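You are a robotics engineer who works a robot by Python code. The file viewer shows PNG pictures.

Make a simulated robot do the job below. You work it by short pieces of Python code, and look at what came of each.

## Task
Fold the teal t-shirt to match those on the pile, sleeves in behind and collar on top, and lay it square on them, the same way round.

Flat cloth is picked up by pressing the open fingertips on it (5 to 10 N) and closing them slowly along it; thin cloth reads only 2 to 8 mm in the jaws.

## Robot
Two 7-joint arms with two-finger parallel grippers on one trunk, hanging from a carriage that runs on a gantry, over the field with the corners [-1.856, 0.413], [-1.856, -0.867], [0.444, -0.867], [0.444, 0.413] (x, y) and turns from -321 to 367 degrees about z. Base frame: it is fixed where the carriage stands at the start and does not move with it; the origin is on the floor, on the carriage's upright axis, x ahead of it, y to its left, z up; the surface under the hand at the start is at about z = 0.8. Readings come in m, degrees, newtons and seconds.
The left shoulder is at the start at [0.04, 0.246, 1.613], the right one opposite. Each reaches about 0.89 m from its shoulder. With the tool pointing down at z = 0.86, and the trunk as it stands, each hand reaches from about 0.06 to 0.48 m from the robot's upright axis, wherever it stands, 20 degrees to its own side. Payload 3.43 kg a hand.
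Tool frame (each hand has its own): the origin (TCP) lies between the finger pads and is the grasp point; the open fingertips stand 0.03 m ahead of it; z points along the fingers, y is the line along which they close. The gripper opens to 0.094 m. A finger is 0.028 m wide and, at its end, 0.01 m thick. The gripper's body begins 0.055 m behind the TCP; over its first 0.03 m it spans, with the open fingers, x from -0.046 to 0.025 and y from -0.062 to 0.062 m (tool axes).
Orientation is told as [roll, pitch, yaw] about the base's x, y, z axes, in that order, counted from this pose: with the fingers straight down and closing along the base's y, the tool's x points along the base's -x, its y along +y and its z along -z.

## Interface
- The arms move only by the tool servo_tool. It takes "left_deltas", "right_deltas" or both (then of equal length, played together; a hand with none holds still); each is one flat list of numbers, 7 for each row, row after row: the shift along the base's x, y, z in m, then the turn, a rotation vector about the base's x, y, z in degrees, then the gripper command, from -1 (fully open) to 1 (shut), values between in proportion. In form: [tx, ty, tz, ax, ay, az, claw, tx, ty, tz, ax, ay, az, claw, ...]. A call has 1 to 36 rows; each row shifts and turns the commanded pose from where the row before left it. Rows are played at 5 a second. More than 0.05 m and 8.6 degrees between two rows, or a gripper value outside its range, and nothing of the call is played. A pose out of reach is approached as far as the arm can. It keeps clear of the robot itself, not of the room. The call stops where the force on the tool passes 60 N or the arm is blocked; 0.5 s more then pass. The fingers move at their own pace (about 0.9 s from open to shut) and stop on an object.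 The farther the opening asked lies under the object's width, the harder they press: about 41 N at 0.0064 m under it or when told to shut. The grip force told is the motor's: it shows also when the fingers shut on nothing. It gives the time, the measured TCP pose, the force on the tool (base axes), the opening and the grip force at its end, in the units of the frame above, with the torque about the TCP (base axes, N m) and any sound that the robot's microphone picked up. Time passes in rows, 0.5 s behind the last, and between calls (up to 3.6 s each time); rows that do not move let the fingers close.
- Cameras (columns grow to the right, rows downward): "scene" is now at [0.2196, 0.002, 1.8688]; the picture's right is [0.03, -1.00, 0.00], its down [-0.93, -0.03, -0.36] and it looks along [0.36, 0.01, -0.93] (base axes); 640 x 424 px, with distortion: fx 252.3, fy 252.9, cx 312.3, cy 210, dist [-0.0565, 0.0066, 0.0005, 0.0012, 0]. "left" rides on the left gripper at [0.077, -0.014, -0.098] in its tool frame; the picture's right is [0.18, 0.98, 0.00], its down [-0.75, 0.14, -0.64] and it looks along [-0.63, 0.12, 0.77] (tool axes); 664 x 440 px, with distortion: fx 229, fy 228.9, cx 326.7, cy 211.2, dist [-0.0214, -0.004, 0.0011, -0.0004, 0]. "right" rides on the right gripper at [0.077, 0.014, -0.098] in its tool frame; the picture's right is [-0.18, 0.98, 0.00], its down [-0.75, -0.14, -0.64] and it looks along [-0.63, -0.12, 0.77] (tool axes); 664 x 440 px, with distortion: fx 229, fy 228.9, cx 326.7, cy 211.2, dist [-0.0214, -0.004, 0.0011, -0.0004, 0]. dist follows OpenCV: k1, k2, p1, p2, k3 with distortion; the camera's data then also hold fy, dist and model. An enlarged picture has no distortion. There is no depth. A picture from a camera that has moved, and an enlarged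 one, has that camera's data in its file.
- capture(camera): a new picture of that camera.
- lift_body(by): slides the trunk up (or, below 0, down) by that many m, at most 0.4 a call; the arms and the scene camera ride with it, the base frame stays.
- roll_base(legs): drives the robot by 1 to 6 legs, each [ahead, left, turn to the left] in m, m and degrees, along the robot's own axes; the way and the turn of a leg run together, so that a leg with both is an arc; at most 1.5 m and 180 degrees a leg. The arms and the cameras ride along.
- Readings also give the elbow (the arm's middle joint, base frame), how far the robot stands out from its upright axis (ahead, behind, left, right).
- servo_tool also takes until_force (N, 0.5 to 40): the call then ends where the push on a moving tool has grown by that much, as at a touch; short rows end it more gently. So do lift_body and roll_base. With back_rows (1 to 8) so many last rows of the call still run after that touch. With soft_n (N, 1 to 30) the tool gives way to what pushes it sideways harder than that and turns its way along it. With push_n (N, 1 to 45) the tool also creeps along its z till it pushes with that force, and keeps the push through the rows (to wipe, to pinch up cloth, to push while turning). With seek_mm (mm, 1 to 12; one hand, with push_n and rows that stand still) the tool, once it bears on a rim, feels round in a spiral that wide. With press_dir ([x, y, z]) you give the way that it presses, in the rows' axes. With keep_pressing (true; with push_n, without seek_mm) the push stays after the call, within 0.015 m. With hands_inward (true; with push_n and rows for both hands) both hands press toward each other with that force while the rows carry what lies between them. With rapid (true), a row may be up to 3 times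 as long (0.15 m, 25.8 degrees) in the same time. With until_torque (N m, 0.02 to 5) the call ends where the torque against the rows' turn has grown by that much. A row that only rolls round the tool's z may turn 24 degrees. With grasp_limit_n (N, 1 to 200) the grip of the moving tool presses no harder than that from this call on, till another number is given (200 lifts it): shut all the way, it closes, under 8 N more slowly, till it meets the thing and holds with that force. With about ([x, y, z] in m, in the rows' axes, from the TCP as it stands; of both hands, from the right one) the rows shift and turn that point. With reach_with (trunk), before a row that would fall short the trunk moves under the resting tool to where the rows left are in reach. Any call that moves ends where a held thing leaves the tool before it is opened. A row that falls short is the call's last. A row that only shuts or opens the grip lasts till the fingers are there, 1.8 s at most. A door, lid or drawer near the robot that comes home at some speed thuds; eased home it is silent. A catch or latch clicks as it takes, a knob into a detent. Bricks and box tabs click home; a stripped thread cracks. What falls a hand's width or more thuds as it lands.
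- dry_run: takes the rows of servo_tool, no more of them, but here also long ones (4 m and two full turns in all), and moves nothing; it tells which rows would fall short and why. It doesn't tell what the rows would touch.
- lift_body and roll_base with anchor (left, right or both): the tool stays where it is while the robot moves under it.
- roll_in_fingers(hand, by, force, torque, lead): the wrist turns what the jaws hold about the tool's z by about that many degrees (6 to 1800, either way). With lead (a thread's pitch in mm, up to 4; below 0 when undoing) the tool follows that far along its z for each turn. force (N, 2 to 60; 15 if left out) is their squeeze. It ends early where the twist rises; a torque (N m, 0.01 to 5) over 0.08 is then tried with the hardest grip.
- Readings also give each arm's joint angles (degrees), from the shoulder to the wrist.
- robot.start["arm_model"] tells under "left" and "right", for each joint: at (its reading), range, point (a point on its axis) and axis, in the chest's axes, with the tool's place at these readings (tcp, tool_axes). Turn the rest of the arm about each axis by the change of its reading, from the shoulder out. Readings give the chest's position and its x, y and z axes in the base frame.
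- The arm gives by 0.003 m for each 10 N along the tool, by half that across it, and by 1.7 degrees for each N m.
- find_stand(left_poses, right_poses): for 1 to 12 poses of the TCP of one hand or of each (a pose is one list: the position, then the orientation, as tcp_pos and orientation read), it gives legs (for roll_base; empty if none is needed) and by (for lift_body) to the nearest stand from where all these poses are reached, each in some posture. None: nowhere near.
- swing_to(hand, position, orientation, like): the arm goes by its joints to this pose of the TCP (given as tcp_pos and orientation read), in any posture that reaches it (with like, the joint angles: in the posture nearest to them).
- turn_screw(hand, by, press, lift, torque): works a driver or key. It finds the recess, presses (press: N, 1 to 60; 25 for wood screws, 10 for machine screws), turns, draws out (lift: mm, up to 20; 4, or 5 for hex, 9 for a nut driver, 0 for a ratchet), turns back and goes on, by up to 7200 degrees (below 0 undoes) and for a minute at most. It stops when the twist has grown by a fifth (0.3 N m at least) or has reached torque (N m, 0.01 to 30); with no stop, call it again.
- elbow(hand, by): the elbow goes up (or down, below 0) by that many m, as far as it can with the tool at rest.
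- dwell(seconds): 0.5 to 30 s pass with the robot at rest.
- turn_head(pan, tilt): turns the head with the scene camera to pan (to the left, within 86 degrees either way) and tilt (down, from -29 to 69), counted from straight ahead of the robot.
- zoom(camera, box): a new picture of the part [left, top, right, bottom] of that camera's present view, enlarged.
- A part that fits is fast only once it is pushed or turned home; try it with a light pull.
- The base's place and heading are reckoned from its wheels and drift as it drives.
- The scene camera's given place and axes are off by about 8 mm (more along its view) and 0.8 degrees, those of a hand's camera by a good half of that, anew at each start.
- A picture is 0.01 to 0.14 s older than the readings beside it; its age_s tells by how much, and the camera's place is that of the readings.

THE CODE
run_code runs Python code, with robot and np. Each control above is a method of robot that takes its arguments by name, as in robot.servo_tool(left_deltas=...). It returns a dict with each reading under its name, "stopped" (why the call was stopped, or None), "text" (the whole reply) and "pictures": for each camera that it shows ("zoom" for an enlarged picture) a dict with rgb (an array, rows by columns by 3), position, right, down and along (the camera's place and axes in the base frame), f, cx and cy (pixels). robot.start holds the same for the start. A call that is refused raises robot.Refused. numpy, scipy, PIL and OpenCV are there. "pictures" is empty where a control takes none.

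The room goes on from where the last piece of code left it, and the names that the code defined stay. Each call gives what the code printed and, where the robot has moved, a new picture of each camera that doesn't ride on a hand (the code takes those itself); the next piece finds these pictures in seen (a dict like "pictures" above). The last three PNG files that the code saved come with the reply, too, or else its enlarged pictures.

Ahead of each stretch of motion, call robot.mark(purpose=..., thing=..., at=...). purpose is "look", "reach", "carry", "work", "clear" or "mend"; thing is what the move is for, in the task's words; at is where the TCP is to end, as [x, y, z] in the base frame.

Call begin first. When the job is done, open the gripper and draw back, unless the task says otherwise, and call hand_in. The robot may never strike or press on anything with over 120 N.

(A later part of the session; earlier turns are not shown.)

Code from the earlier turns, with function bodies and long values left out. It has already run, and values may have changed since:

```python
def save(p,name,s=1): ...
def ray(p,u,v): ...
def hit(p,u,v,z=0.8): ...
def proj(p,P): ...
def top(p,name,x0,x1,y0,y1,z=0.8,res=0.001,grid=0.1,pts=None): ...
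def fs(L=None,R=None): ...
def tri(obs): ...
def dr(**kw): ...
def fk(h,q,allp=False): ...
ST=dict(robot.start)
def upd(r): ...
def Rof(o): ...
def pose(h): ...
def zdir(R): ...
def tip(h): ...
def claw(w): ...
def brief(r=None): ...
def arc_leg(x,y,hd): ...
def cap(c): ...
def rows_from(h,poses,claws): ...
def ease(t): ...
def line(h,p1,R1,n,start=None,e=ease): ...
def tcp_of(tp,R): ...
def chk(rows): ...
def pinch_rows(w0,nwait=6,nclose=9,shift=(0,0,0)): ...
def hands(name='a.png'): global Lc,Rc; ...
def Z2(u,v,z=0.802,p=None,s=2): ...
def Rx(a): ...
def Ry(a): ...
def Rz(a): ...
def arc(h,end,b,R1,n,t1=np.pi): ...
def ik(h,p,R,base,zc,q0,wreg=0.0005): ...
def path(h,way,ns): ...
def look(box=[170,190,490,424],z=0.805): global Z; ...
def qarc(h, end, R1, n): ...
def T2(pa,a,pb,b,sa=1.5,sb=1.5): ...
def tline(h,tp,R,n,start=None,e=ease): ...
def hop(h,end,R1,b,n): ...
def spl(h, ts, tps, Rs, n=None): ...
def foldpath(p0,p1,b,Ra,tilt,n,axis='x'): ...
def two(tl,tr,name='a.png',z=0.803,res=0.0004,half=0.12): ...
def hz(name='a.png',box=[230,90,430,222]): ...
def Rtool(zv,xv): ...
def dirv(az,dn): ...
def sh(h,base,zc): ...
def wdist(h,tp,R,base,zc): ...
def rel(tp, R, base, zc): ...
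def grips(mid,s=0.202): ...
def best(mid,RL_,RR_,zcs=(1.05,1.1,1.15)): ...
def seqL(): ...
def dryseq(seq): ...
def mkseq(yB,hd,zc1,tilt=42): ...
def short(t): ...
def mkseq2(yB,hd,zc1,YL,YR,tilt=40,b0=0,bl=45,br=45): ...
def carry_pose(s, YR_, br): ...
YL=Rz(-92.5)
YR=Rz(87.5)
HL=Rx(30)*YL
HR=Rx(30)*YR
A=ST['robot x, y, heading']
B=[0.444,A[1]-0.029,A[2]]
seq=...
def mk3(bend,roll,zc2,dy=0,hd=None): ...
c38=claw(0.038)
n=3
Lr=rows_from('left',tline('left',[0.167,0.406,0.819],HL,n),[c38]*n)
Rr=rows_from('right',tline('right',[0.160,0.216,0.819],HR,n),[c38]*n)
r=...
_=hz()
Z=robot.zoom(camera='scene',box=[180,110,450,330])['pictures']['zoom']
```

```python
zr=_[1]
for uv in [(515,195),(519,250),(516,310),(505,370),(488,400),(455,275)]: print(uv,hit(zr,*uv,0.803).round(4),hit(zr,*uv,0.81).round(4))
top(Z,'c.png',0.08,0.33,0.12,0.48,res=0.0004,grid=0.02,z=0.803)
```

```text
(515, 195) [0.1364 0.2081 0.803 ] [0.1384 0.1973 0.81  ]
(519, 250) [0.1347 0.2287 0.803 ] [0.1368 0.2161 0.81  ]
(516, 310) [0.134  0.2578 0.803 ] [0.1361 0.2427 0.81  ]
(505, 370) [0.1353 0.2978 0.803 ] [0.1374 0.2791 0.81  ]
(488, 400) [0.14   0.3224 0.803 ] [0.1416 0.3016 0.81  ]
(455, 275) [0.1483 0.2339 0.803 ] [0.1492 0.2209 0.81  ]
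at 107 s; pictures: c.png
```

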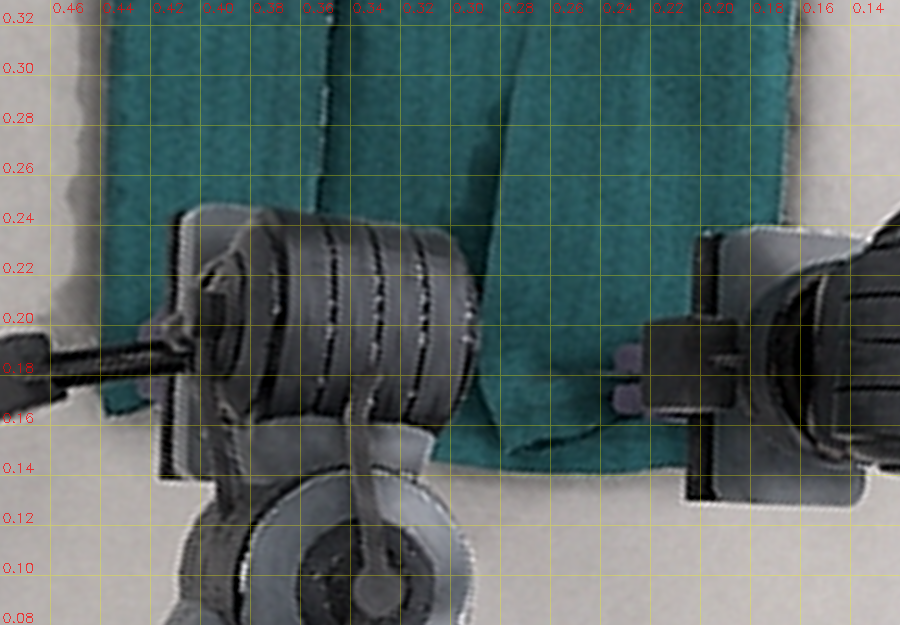

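```python
HR2=Ry(-8)*HR
robot.mark(purpose='mend',thing='teal t-shirt: grip the near hem corner through both layers',at=[0.184,0.20,0.837])
PR=spl('right',[1,4,6],[[0.176,0.217,0.817],[0.168,0.217,0.822],[0.168,0.217,0.816]],[HR,HR2,HR2])
c40=claw(0.04)
r=upd(robot.servo_tool(right_deltas=rows_from('right',PR,[1,claw(0.02),c40,c40,c40,c40]))); print(r['stopped'])
zr=robot.zoom(camera='right',box=[230,90,430,222])['pictures']['zoom']; save(zr,'b.png',1.5)
r=upd(robot.servo_tool(right_deltas=pinch_rows(0.04,4,8,(0.016,-0.001,-0.001)),push_n=8,press_dir=[0,0,-1])); brief(r)
_=hz()
```

```text
None
stopped: None
left tcp [0.1848, 0.3899, 0.8371] tip [0.1847 0.405  0.8112] ori [-1.4, 30.1, -92.5] F [-0.8, 1.2, 8.0] w 0.0079 g 18.0 q [15.4, 28.3, -69.5, 92.8, 29.9, -89.8, -87.0] elb [-0.124, 0.424, 1.115]
right tcp [0.1802, 0.2008, 0.8372] tip [0.1838 0.2157 0.8114] ori [-7.8, -29.9, 91.7] F [-5.3, -2.1, 9.3] w 0.0041 g 7.7 q [-12.1, 15.5, -51.4, 101.3, 6.6, -50.9, -11.5] elb [0.114, -0.244, 1.084]
base [-0.0374, 0.0295, 31.4] chest [-0.0398, 0.0295, 1.4134] t 111.7 out [0.42, 0.09, 0.46, 0.39]
at 112 s; pictures: scene, b.png, a.png
```

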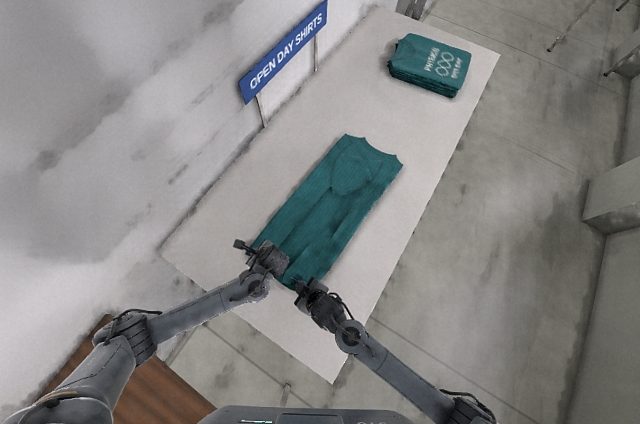

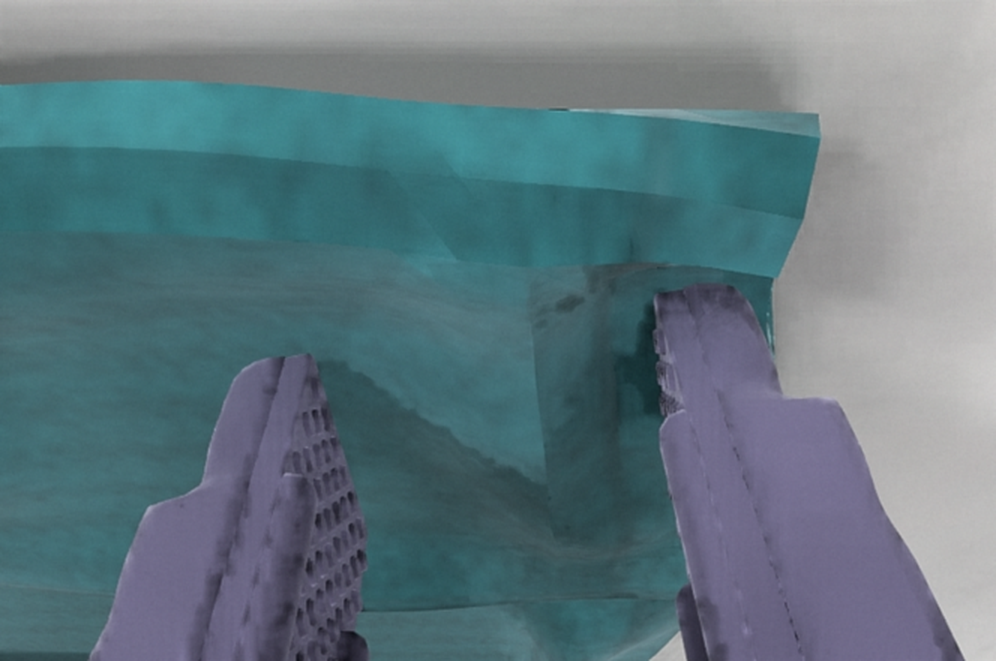

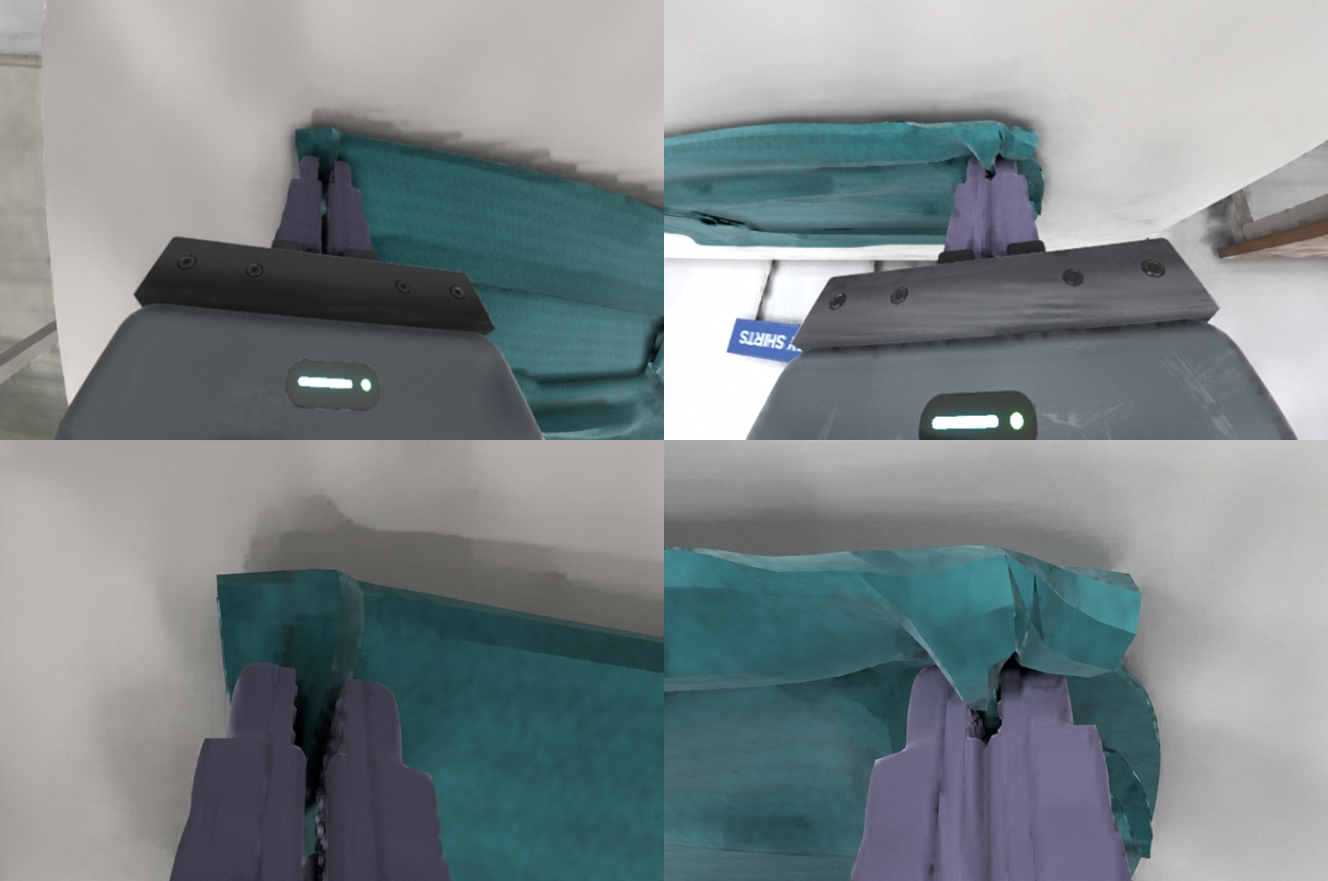

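```python
HLm=Rx(25)*YL
PL=spl('left',[3,8],[[0.194,0.404,0.865],[0.235,0.401,0.965]],[HL,HLm])
PR=spl('right',[3,8],[[0.190,0.215,0.865],[0.226,0.212,0.965]],[Ry(-5)*HR,HR])
Lr=rows_from('left',PL,[1]*8); Rr=rows_from('right',PR,[1]*8)
t=dr(left_deltas=Lr,right_deltas=Rr);print(chk(Lr),chk(Rr),t)
if 'every row' in t:
    robot.mark(purpose='work',thing='teal t-shirt: fold the hem up to the shoulders',at=[0.735,0.165,0.87])
    r=upd(robot.servo_tool(left_deltas=Lr,right_deltas=Rr)); brief(r)
    _=hz(box=[200,80,460,252])
    Z=robot.zoom(camera='scene',box=[180,110,450,330])['pictures']['zoom']; save(Z,'b.png',2)
```

```text
(8, np.float64(0.0239), np.float64(1.0)) (8, np.float64(0.0235), np.float64(1.0)) every row is in reach
stopped: None
left tcp [0.2348, 0.3882, 0.9898] tip [0.2348 0.4009 0.9626] ori [-1.3, 25.1, -93.1] F [-0.6, -0.6, 1.3] w 0.0079 g 17.7 q [21.7, 27.8, -59.3, 110.1, 28.1, -110.7, -97.2] elb [-0.092, 0.443, 1.129]
right tcp [0.2273, 0.1951, 0.9881] tip [0.2274 0.2101 0.9621] ori [1.1, -30.0, 87.3] F [-0.6, -0.9, -1.9] w 0.004 g 7.2 q [14.9, 26.2, -49.7, 121.0, -66.8, -58.5, 72.6] elb [0.275, -0.217, 1.115]
base [-0.0374, 0.0295, 31.4] chest [-0.0398, 0.0291, 1.4136] t 114.8 out [0.46, 0.09, 0.46, 0.45]
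at 115 s; pictures: scene, a.png, b.png
```

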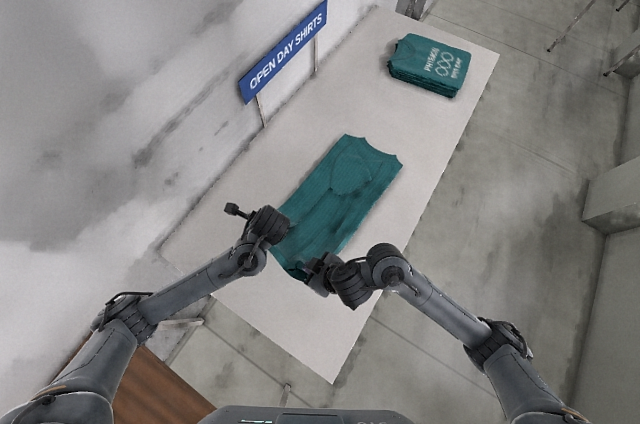

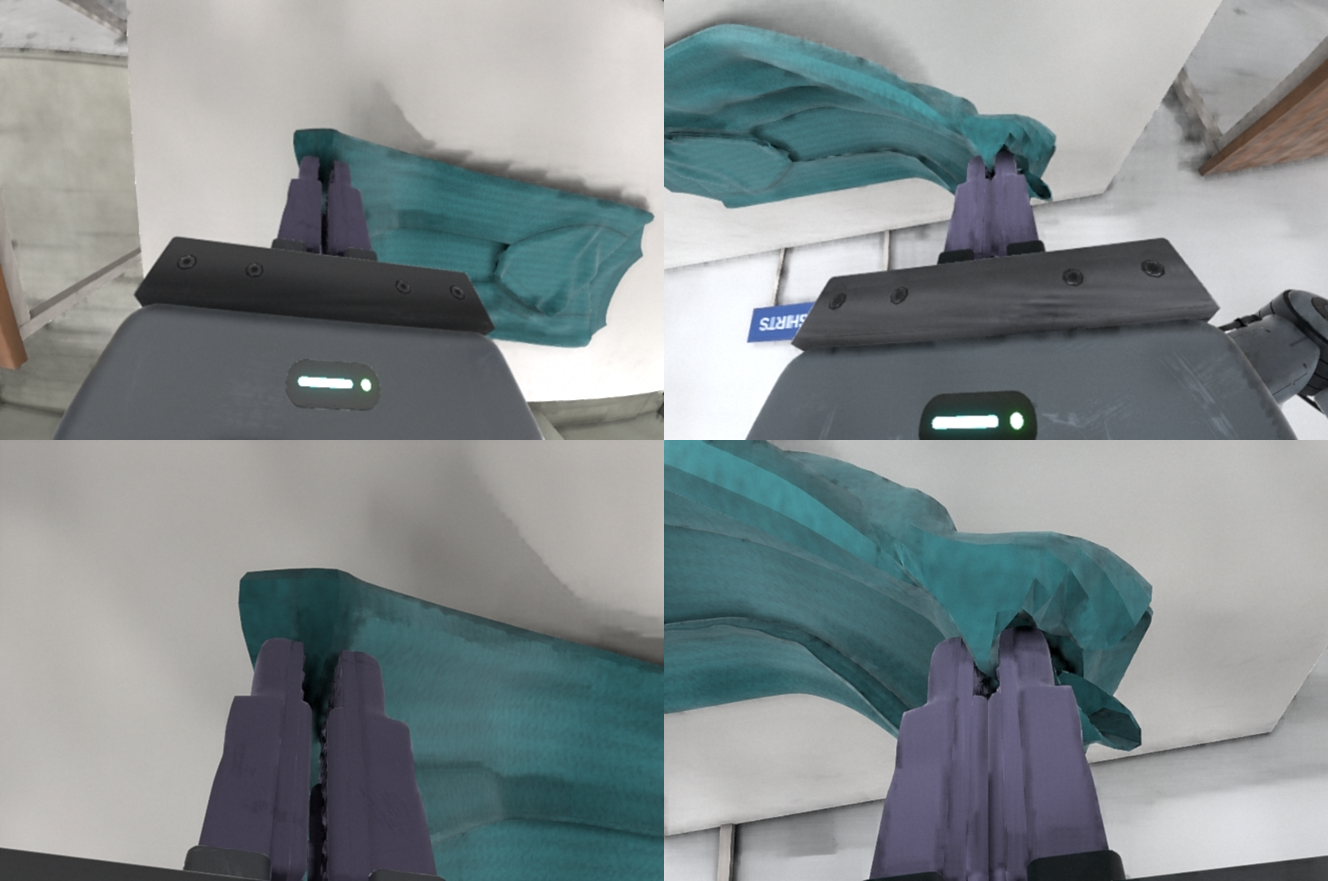

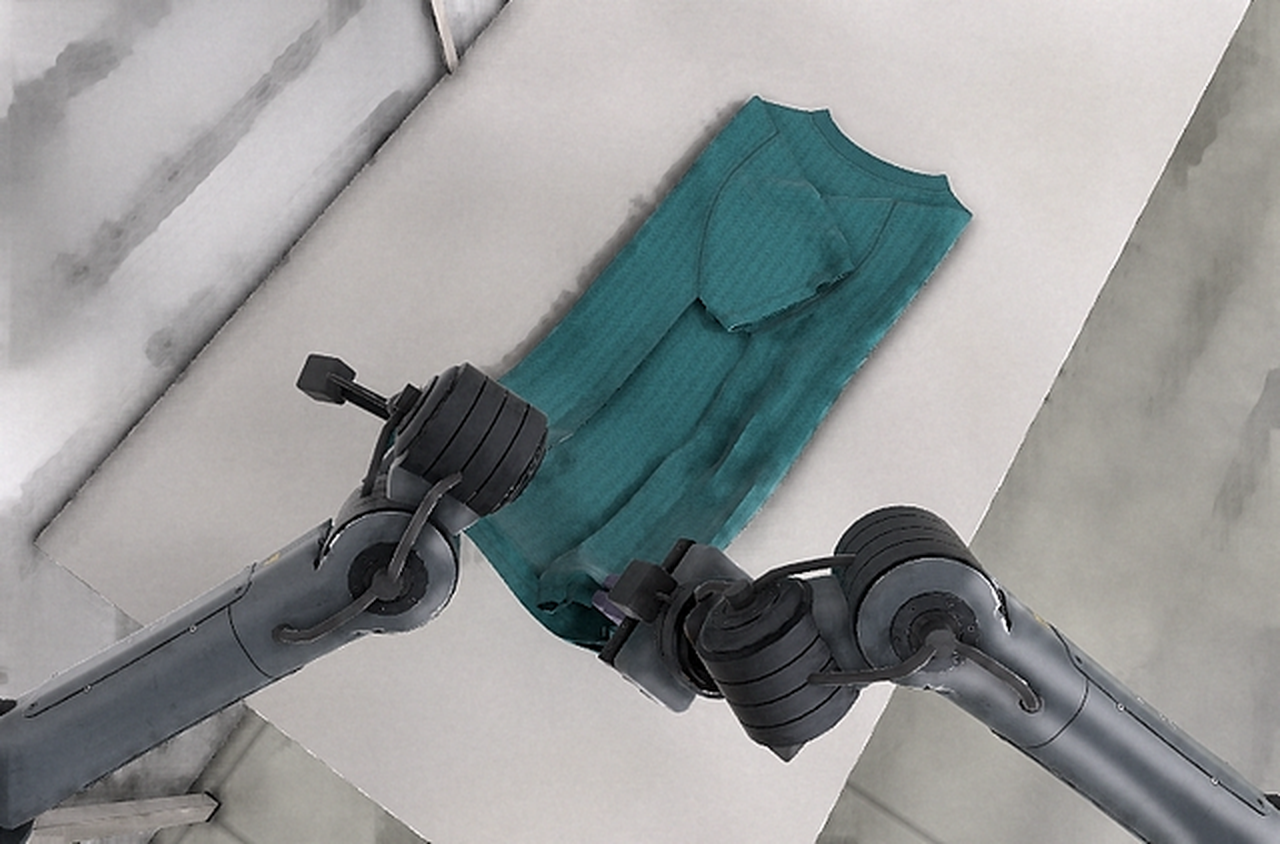

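```python
A=ST['robot x, y, heading']
def mk4(xB,bend,roll):
    B=[xB,A[1]-0.027,A[2]]
    return [(([0.71,0.373,0.92],Ry(roll/2)*Rx(bend)*YL),([0.705,0.182,0.92],Ry(20)*HR),B,1.413),
     (([0.735,0.37,0.845],Ry(roll)*Rx(bend)*YL),([0.73,0.18,0.845],Ry(38)*HR),B,1.413),
     (([0.755,0.37,0.875],Ry(roll*0.6)*Rx(bend)*YL),([0.755,0.18,0.875],Ry(25)*HR),B,1.413),
     (([0.76,0.36,0.86],Ry(10)*Rx(40)*YL),([0.755,0.16,0.86],Ry(10)*Rx(42)*YR),B,1.413),
     (([0.76,0.36,0.81],Ry(12)*Rx(40)*YL),([0.755,0.16,0.81],Ry(12)*Rx(42)*YR),B,1.413)]
for a in [(0.405,25,30),(0.405,28,35),(0.42,25,33)]:
    print(a,short(dryseq(mk4(*a))))
```

```text
(0.405, 25, 30) every row is in reach
(0.405, 28, 35) every row is in reach
(0.42, 25, 33) every row is in reach
at 115 s; pictures: scene
```

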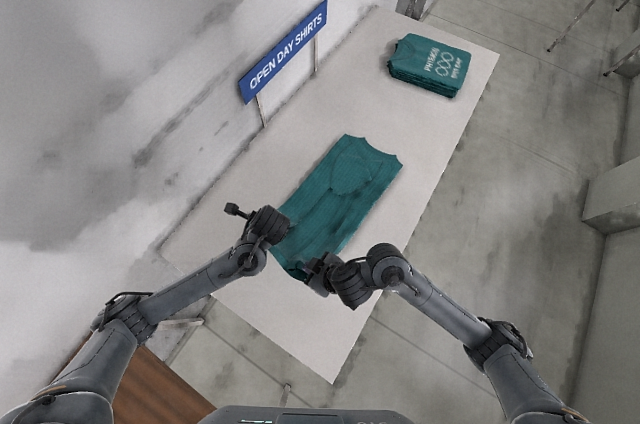

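```python
r=upd(robot.roll_base(legs=[arc_leg(0.403,A[1]-0.027,A[2])])); print(r['text'][-80:]); brief(r)
def look2(box=[170,130,450,380],z=0.808,rng=(0.35,0.9,0.03,0.53)):
    global Z
    hands()
    Z=robot.zoom(camera='scene',box=box)['pictures']['zoom']; save(Z,'b.png',2)
    top(Z,'c.png',*rng,res=0.0006,grid=0.05,z=z)
look2()
```

```text
003], [-0.5178, 0.8555, 0.0001], [0.0003, 0.0, 1.0]]
head pan, tilt: [1.8, 68.8]
stopped: None
left tcp [0.6732, 0.3658, 0.9899] tip [0.6733 0.3784 0.9627] ori [-1.1, 24.8, -93.2] F [-0.2, -0.1, 0.4] w 0.0079 g 18.0 q [21.3, 27.7, -58.7, 110.2, 28.3, -110.5, -97.7] elb [0.345, 0.42, 1.129]
right tcp [0.6651, 0.1724, 0.9877] tip [0.6653 0.1874 0.9617] ori [1.1, -29.9, 87.1] F [-1.9, -0.9, -0.1] w 0.004 g 6.7 q [15.0, 26.2, -49.8, 121.0, -66.7, -58.5, 72.6] elb [0.712, -0.24, 1.115]
base [0.3991, 0.0055, 31.2] chest [0.3976, 0.0071, 1.4136] t 118.2 out [0.46, 0.09, 0.46, 0.45]
at 119 s; pictures: scene, a.png, b.png, c.png
```

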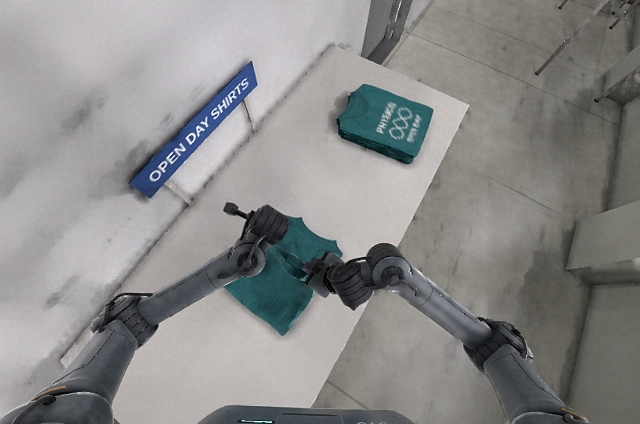

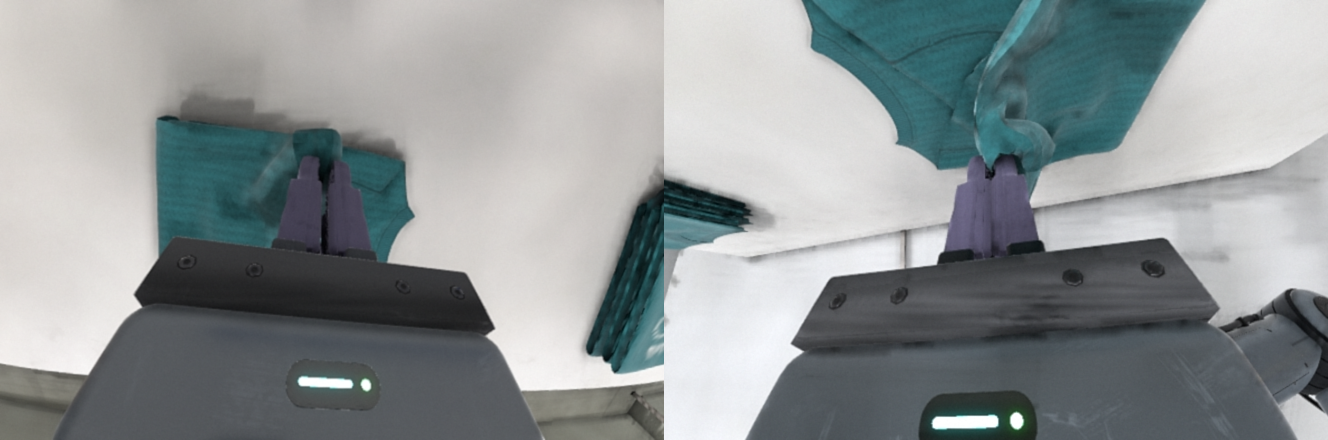

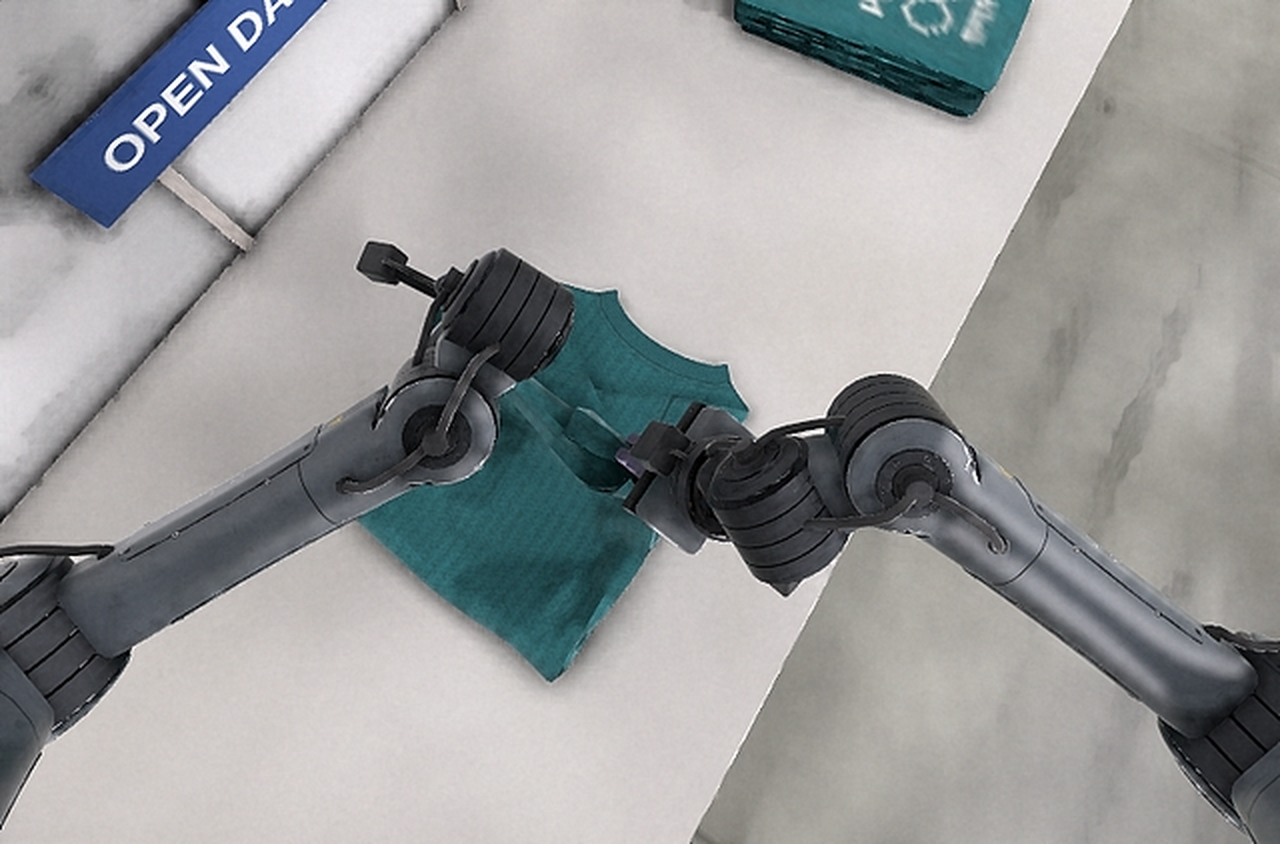

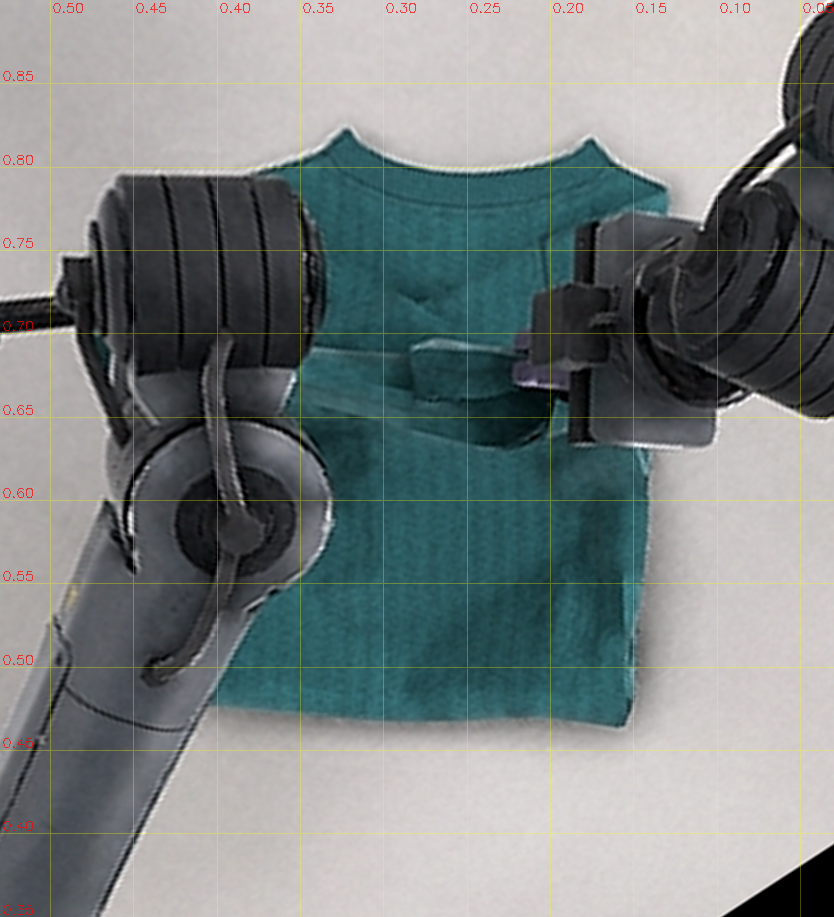

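```python
print('far nose',hit(Lc,158,117,0.815).round(3),'far shoulder',hit(Lc,405,161,0.812).round(3),'collar tip',hit(Lc,414,217,0.803).round(3))
EL=Ry(33)*Rx(25)*YL; ER=Ry(36)*HR
n=9
Lr=rows_from('left',qarc('left',[0.716,0.370,0.848],EL,n),[1]*n); Rr=rows_from('right',qarc('right',[0.710,0.180,0.848],ER,n),[1]*n)
t=dr(left_deltas=Lr,right_deltas=Rr);print(chk(Lr),chk(Rr),t)
if 'every row' in t:
    r=upd(robot.servo_tool(left_deltas=Lr,right_deltas=Rr)); brief(r); look2()
```

```text
far nose [0.479 0.41  0.815] far shoulder [0.785 0.394 0.812] collar tip [0.819 0.318 0.803]
(9, np.float64(0.0214), np.float64(4.71)) (9, np.float64(0.0214), np.float64(5.17)) every row is in reach
stopped: None
left tcp [0.7314, 0.3577, 0.8707] tip [0.7167 0.3703 0.8478] ori [-36.1, 19.1, -106.3] F [-0.6, -0.3, 2.0] w 0.0072 g 15.1 q [30.4, -1.4, -47.5, 52.4, -1.5, -109.6, -92.7] elb [0.483, 0.31, 1.133]
right tcp [0.7257, 0.1646, 0.8692] tip [0.7105 0.1796 0.8482] ori [40.8, -22.3, 69.1] F [-2.8, -1.1, -0.6] w 0.004 g 6.8 q [19.4, 22.9, -41.1, 77.7, -70.4, -12.8, 58.0] elb [0.729, -0.213, 1.12]
base [0.3995, 0.0055, 31.2] chest [0.3982, 0.0071, 1.4137] t 121.1 out [0.57, 0.09, 0.32, 0.44]
at 121 s; pictures: scene, a.png, b.png, c.png
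```

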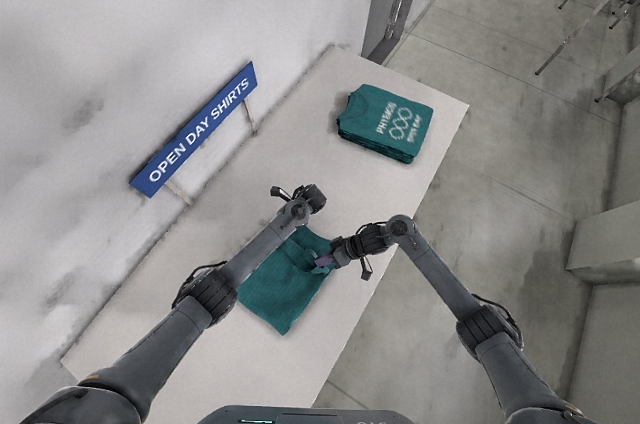

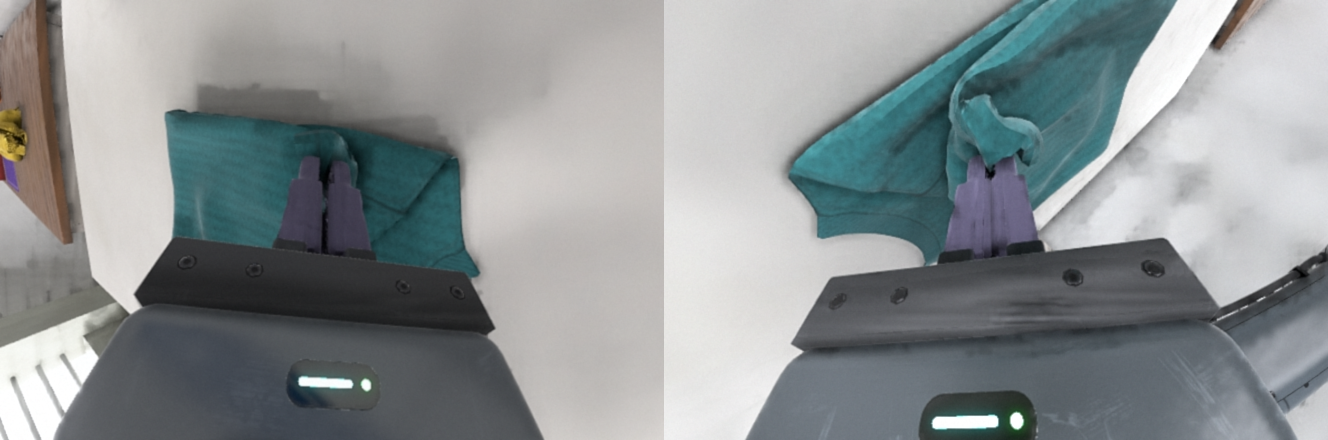

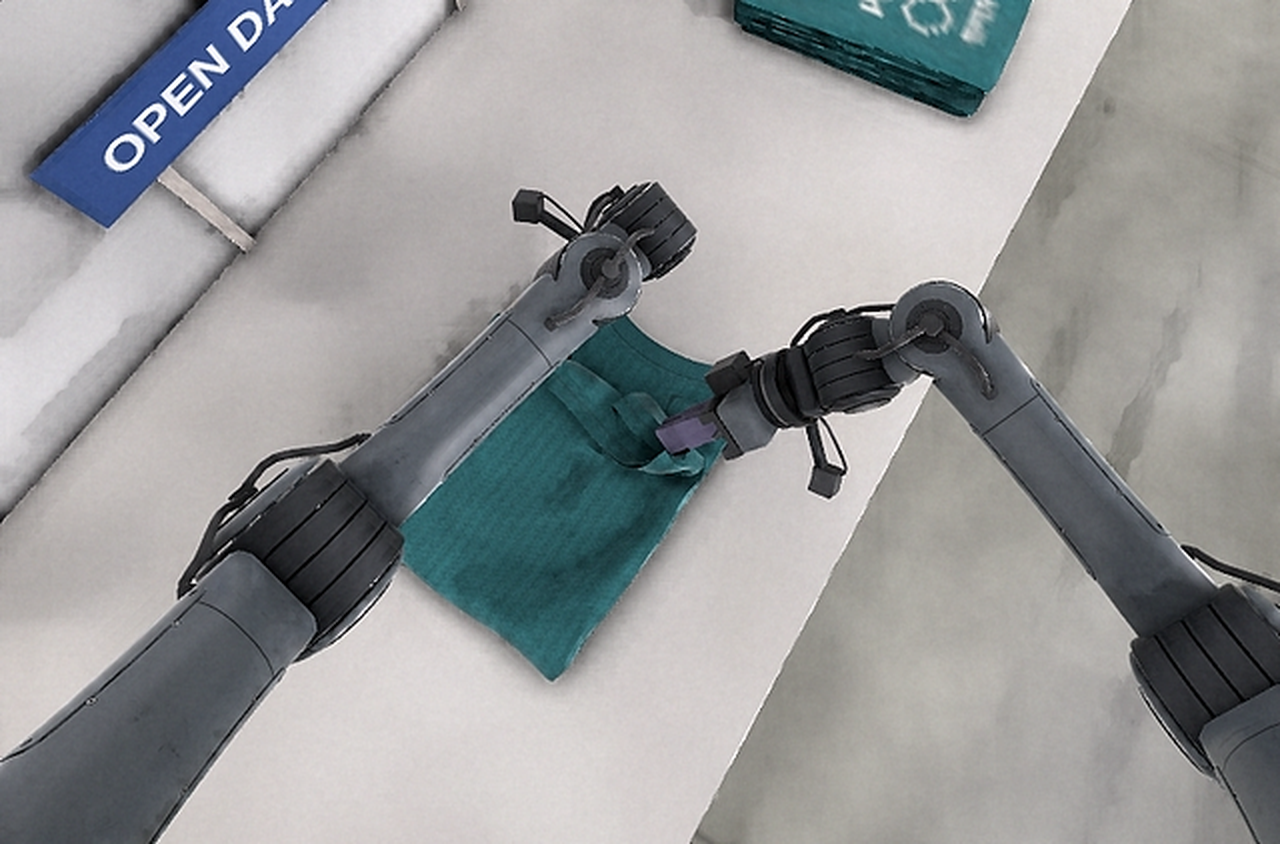

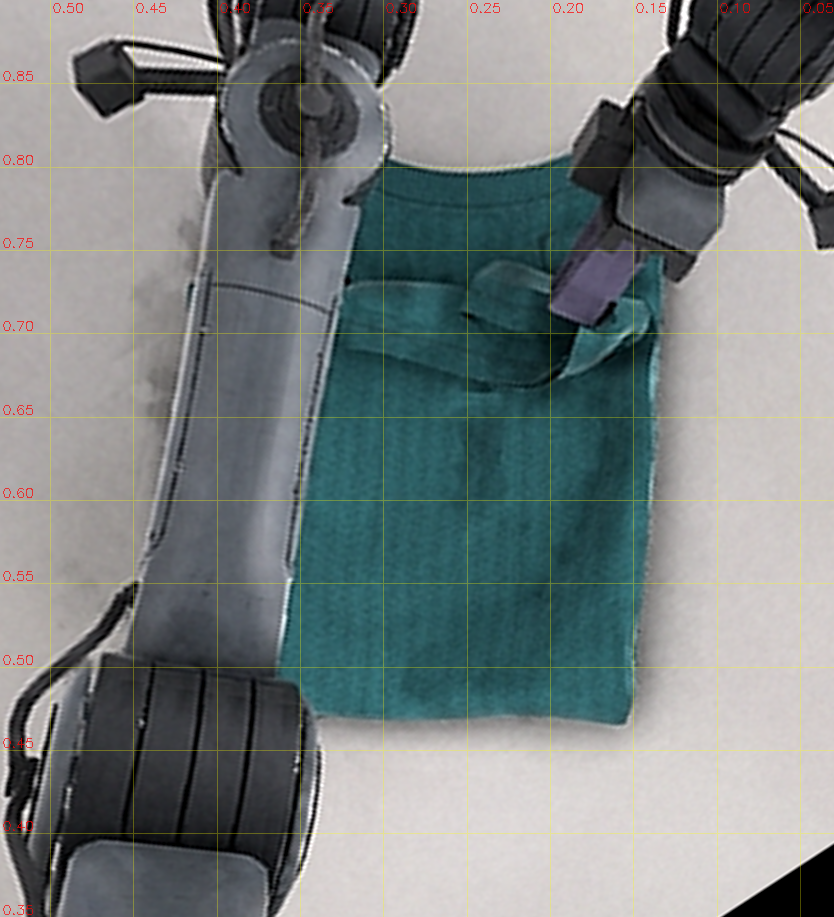

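```python
PL=spl('left',[2,5,9,12],[[0.726,0.369,0.843],[0.735,0.369,0.843],[0.785,0.366,0.843],[0.795,0.36,0.875]],[EL,Ry(30)*Rx(25)*YL,Ry(18)*Rx(28)*YL,Ry(12)*Rx(33)*YL])
PR=spl('right',[2,5,9,12],[[0.724,0.179,0.843],[0.733,0.179,0.843],[0.785,0.176,0.843],[0.795,0.165,0.875]],[ER,Ry(33)*HR,Ry(20)*Rx(32)*YR,Ry(12)*Rx(38)*YR])
cl=[1,1,claw(0.018),claw(0.026),claw(0.026)]+[claw(0.026)]*4+[claw(0.05)]*3
Lr=rows_from('left',PL,cl); Rr=rows_from('right',PR,cl)
t=dr(left_deltas=Lr,right_deltas=Rr);print(chk(Lr),chk(Rr),t)
if 'every row' in t:
    robot.mark(purpose='clear',thing='teal t-shirt: hem laid on the shoulders',at=[0.80,0.147,0.898])
    r=upd(robot.servo_tool(left_deltas=Lr,right_deltas=Rr)); brief(r); look2()
```

```text
(12, np.float64(0.0152), np.float64(3.09)) (12, np.float64(0.0157), np.float64(3.33)) every row is in reach
stopped: None
left tcp [0.8004, 0.3429, 0.8993] tip [0.795  0.3593 0.8747] ori [-16.0, 31.6, -100.5] F [1.0, 0.3, 0.4] w 0.0502 g 0.1 q [34.1, 0.2, -58.4, 59.3, 2.6, -100.5, -82.1] elb [0.493, 0.322, 1.142]
right tcp [0.7995, 0.1468, 0.8986] tip [0.7945 0.1652 0.8754] ori [16.9, -36.1, 78.0] F [-3.4, -0.7, -0.2] w 0.0499 g 0.1 q [14.1, 33.1, -38.8, 94.2, -53.6, -21.8, 46.8] elb [0.729, -0.278, 1.134]
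base [0.3996, 0.0055, 31.2] chest [0.3983, 0.0071, 1.4137] t 124.2 out [0.56, 0.09, 0.32, 0.5]
at 124 s; pictures: scene, a.png, b.png, c.png
```

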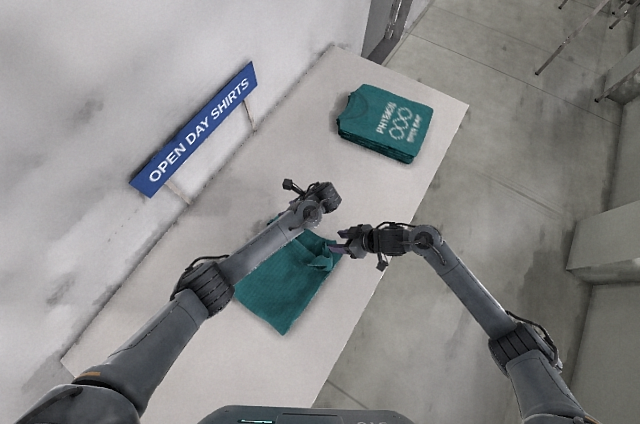

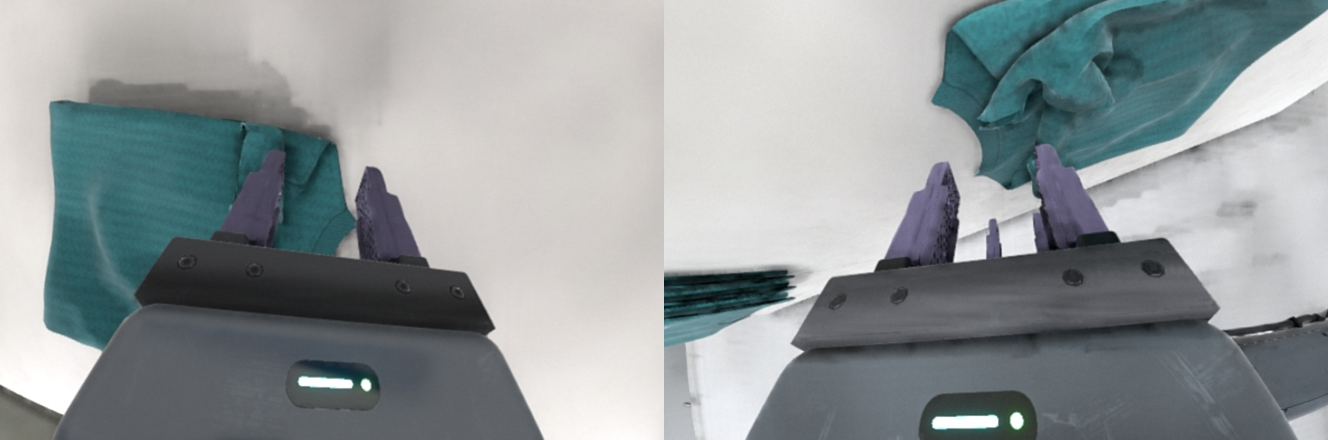

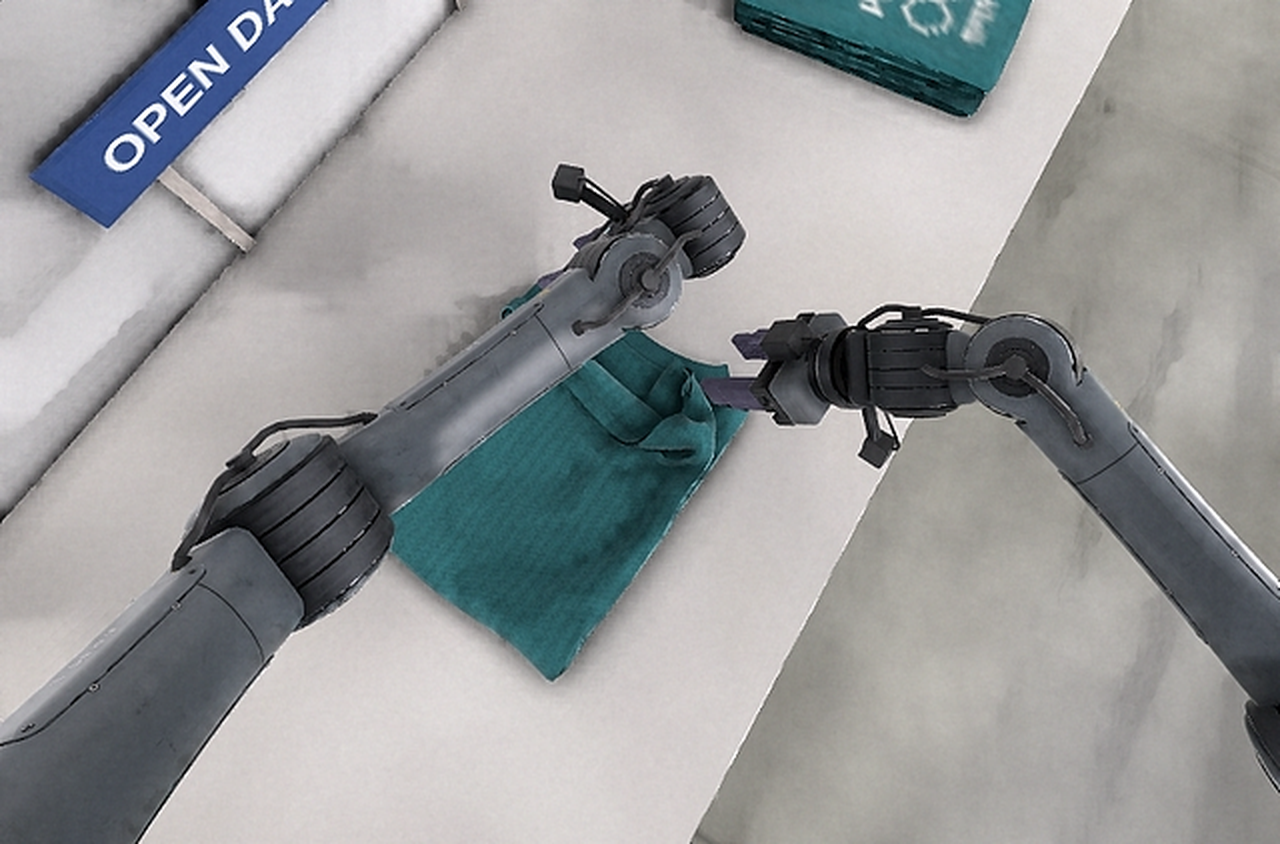

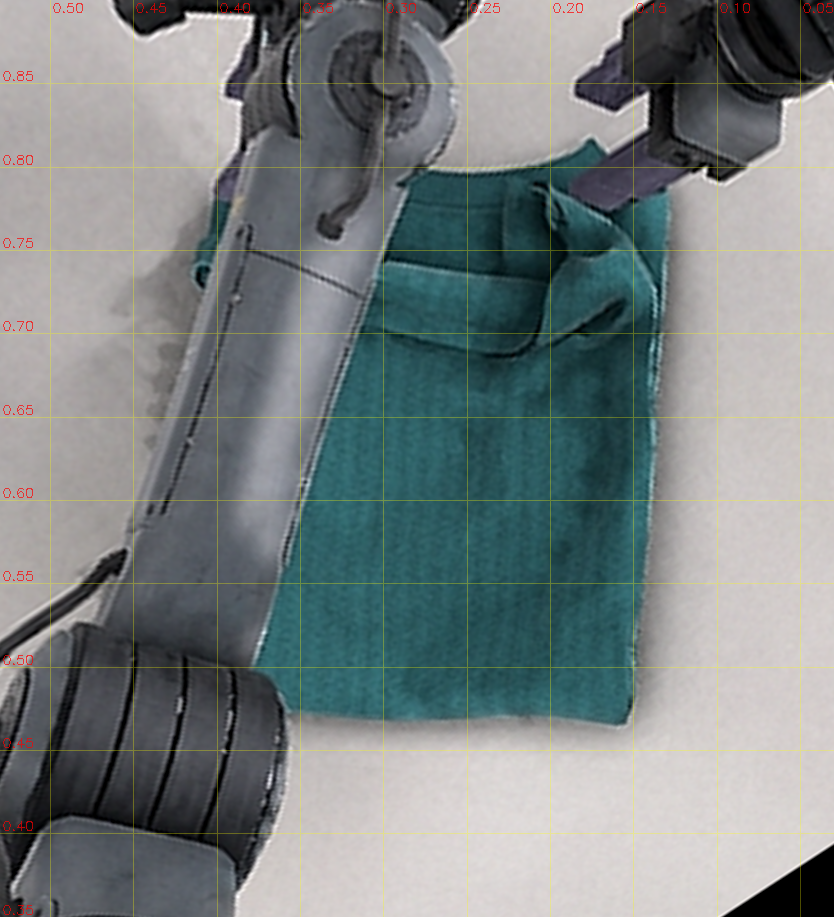

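```python
Za=robot.zoom(camera='left',box=[170,85,400,237])['pictures']['zoom']; save(Za,'a.png',1.5)
Zb=robot.zoom(camera='right',box=[240,0,520,200])['pictures']['zoom']; save(Zb,'b.png',1.5)
Zc=robot.zoom(camera='scene',box=[255,205,365,290])['pictures']['zoom']; save(Zc,'c.png',1.5)
```

```text
at 124 s; pictures: a.png, b.png, c.png
```

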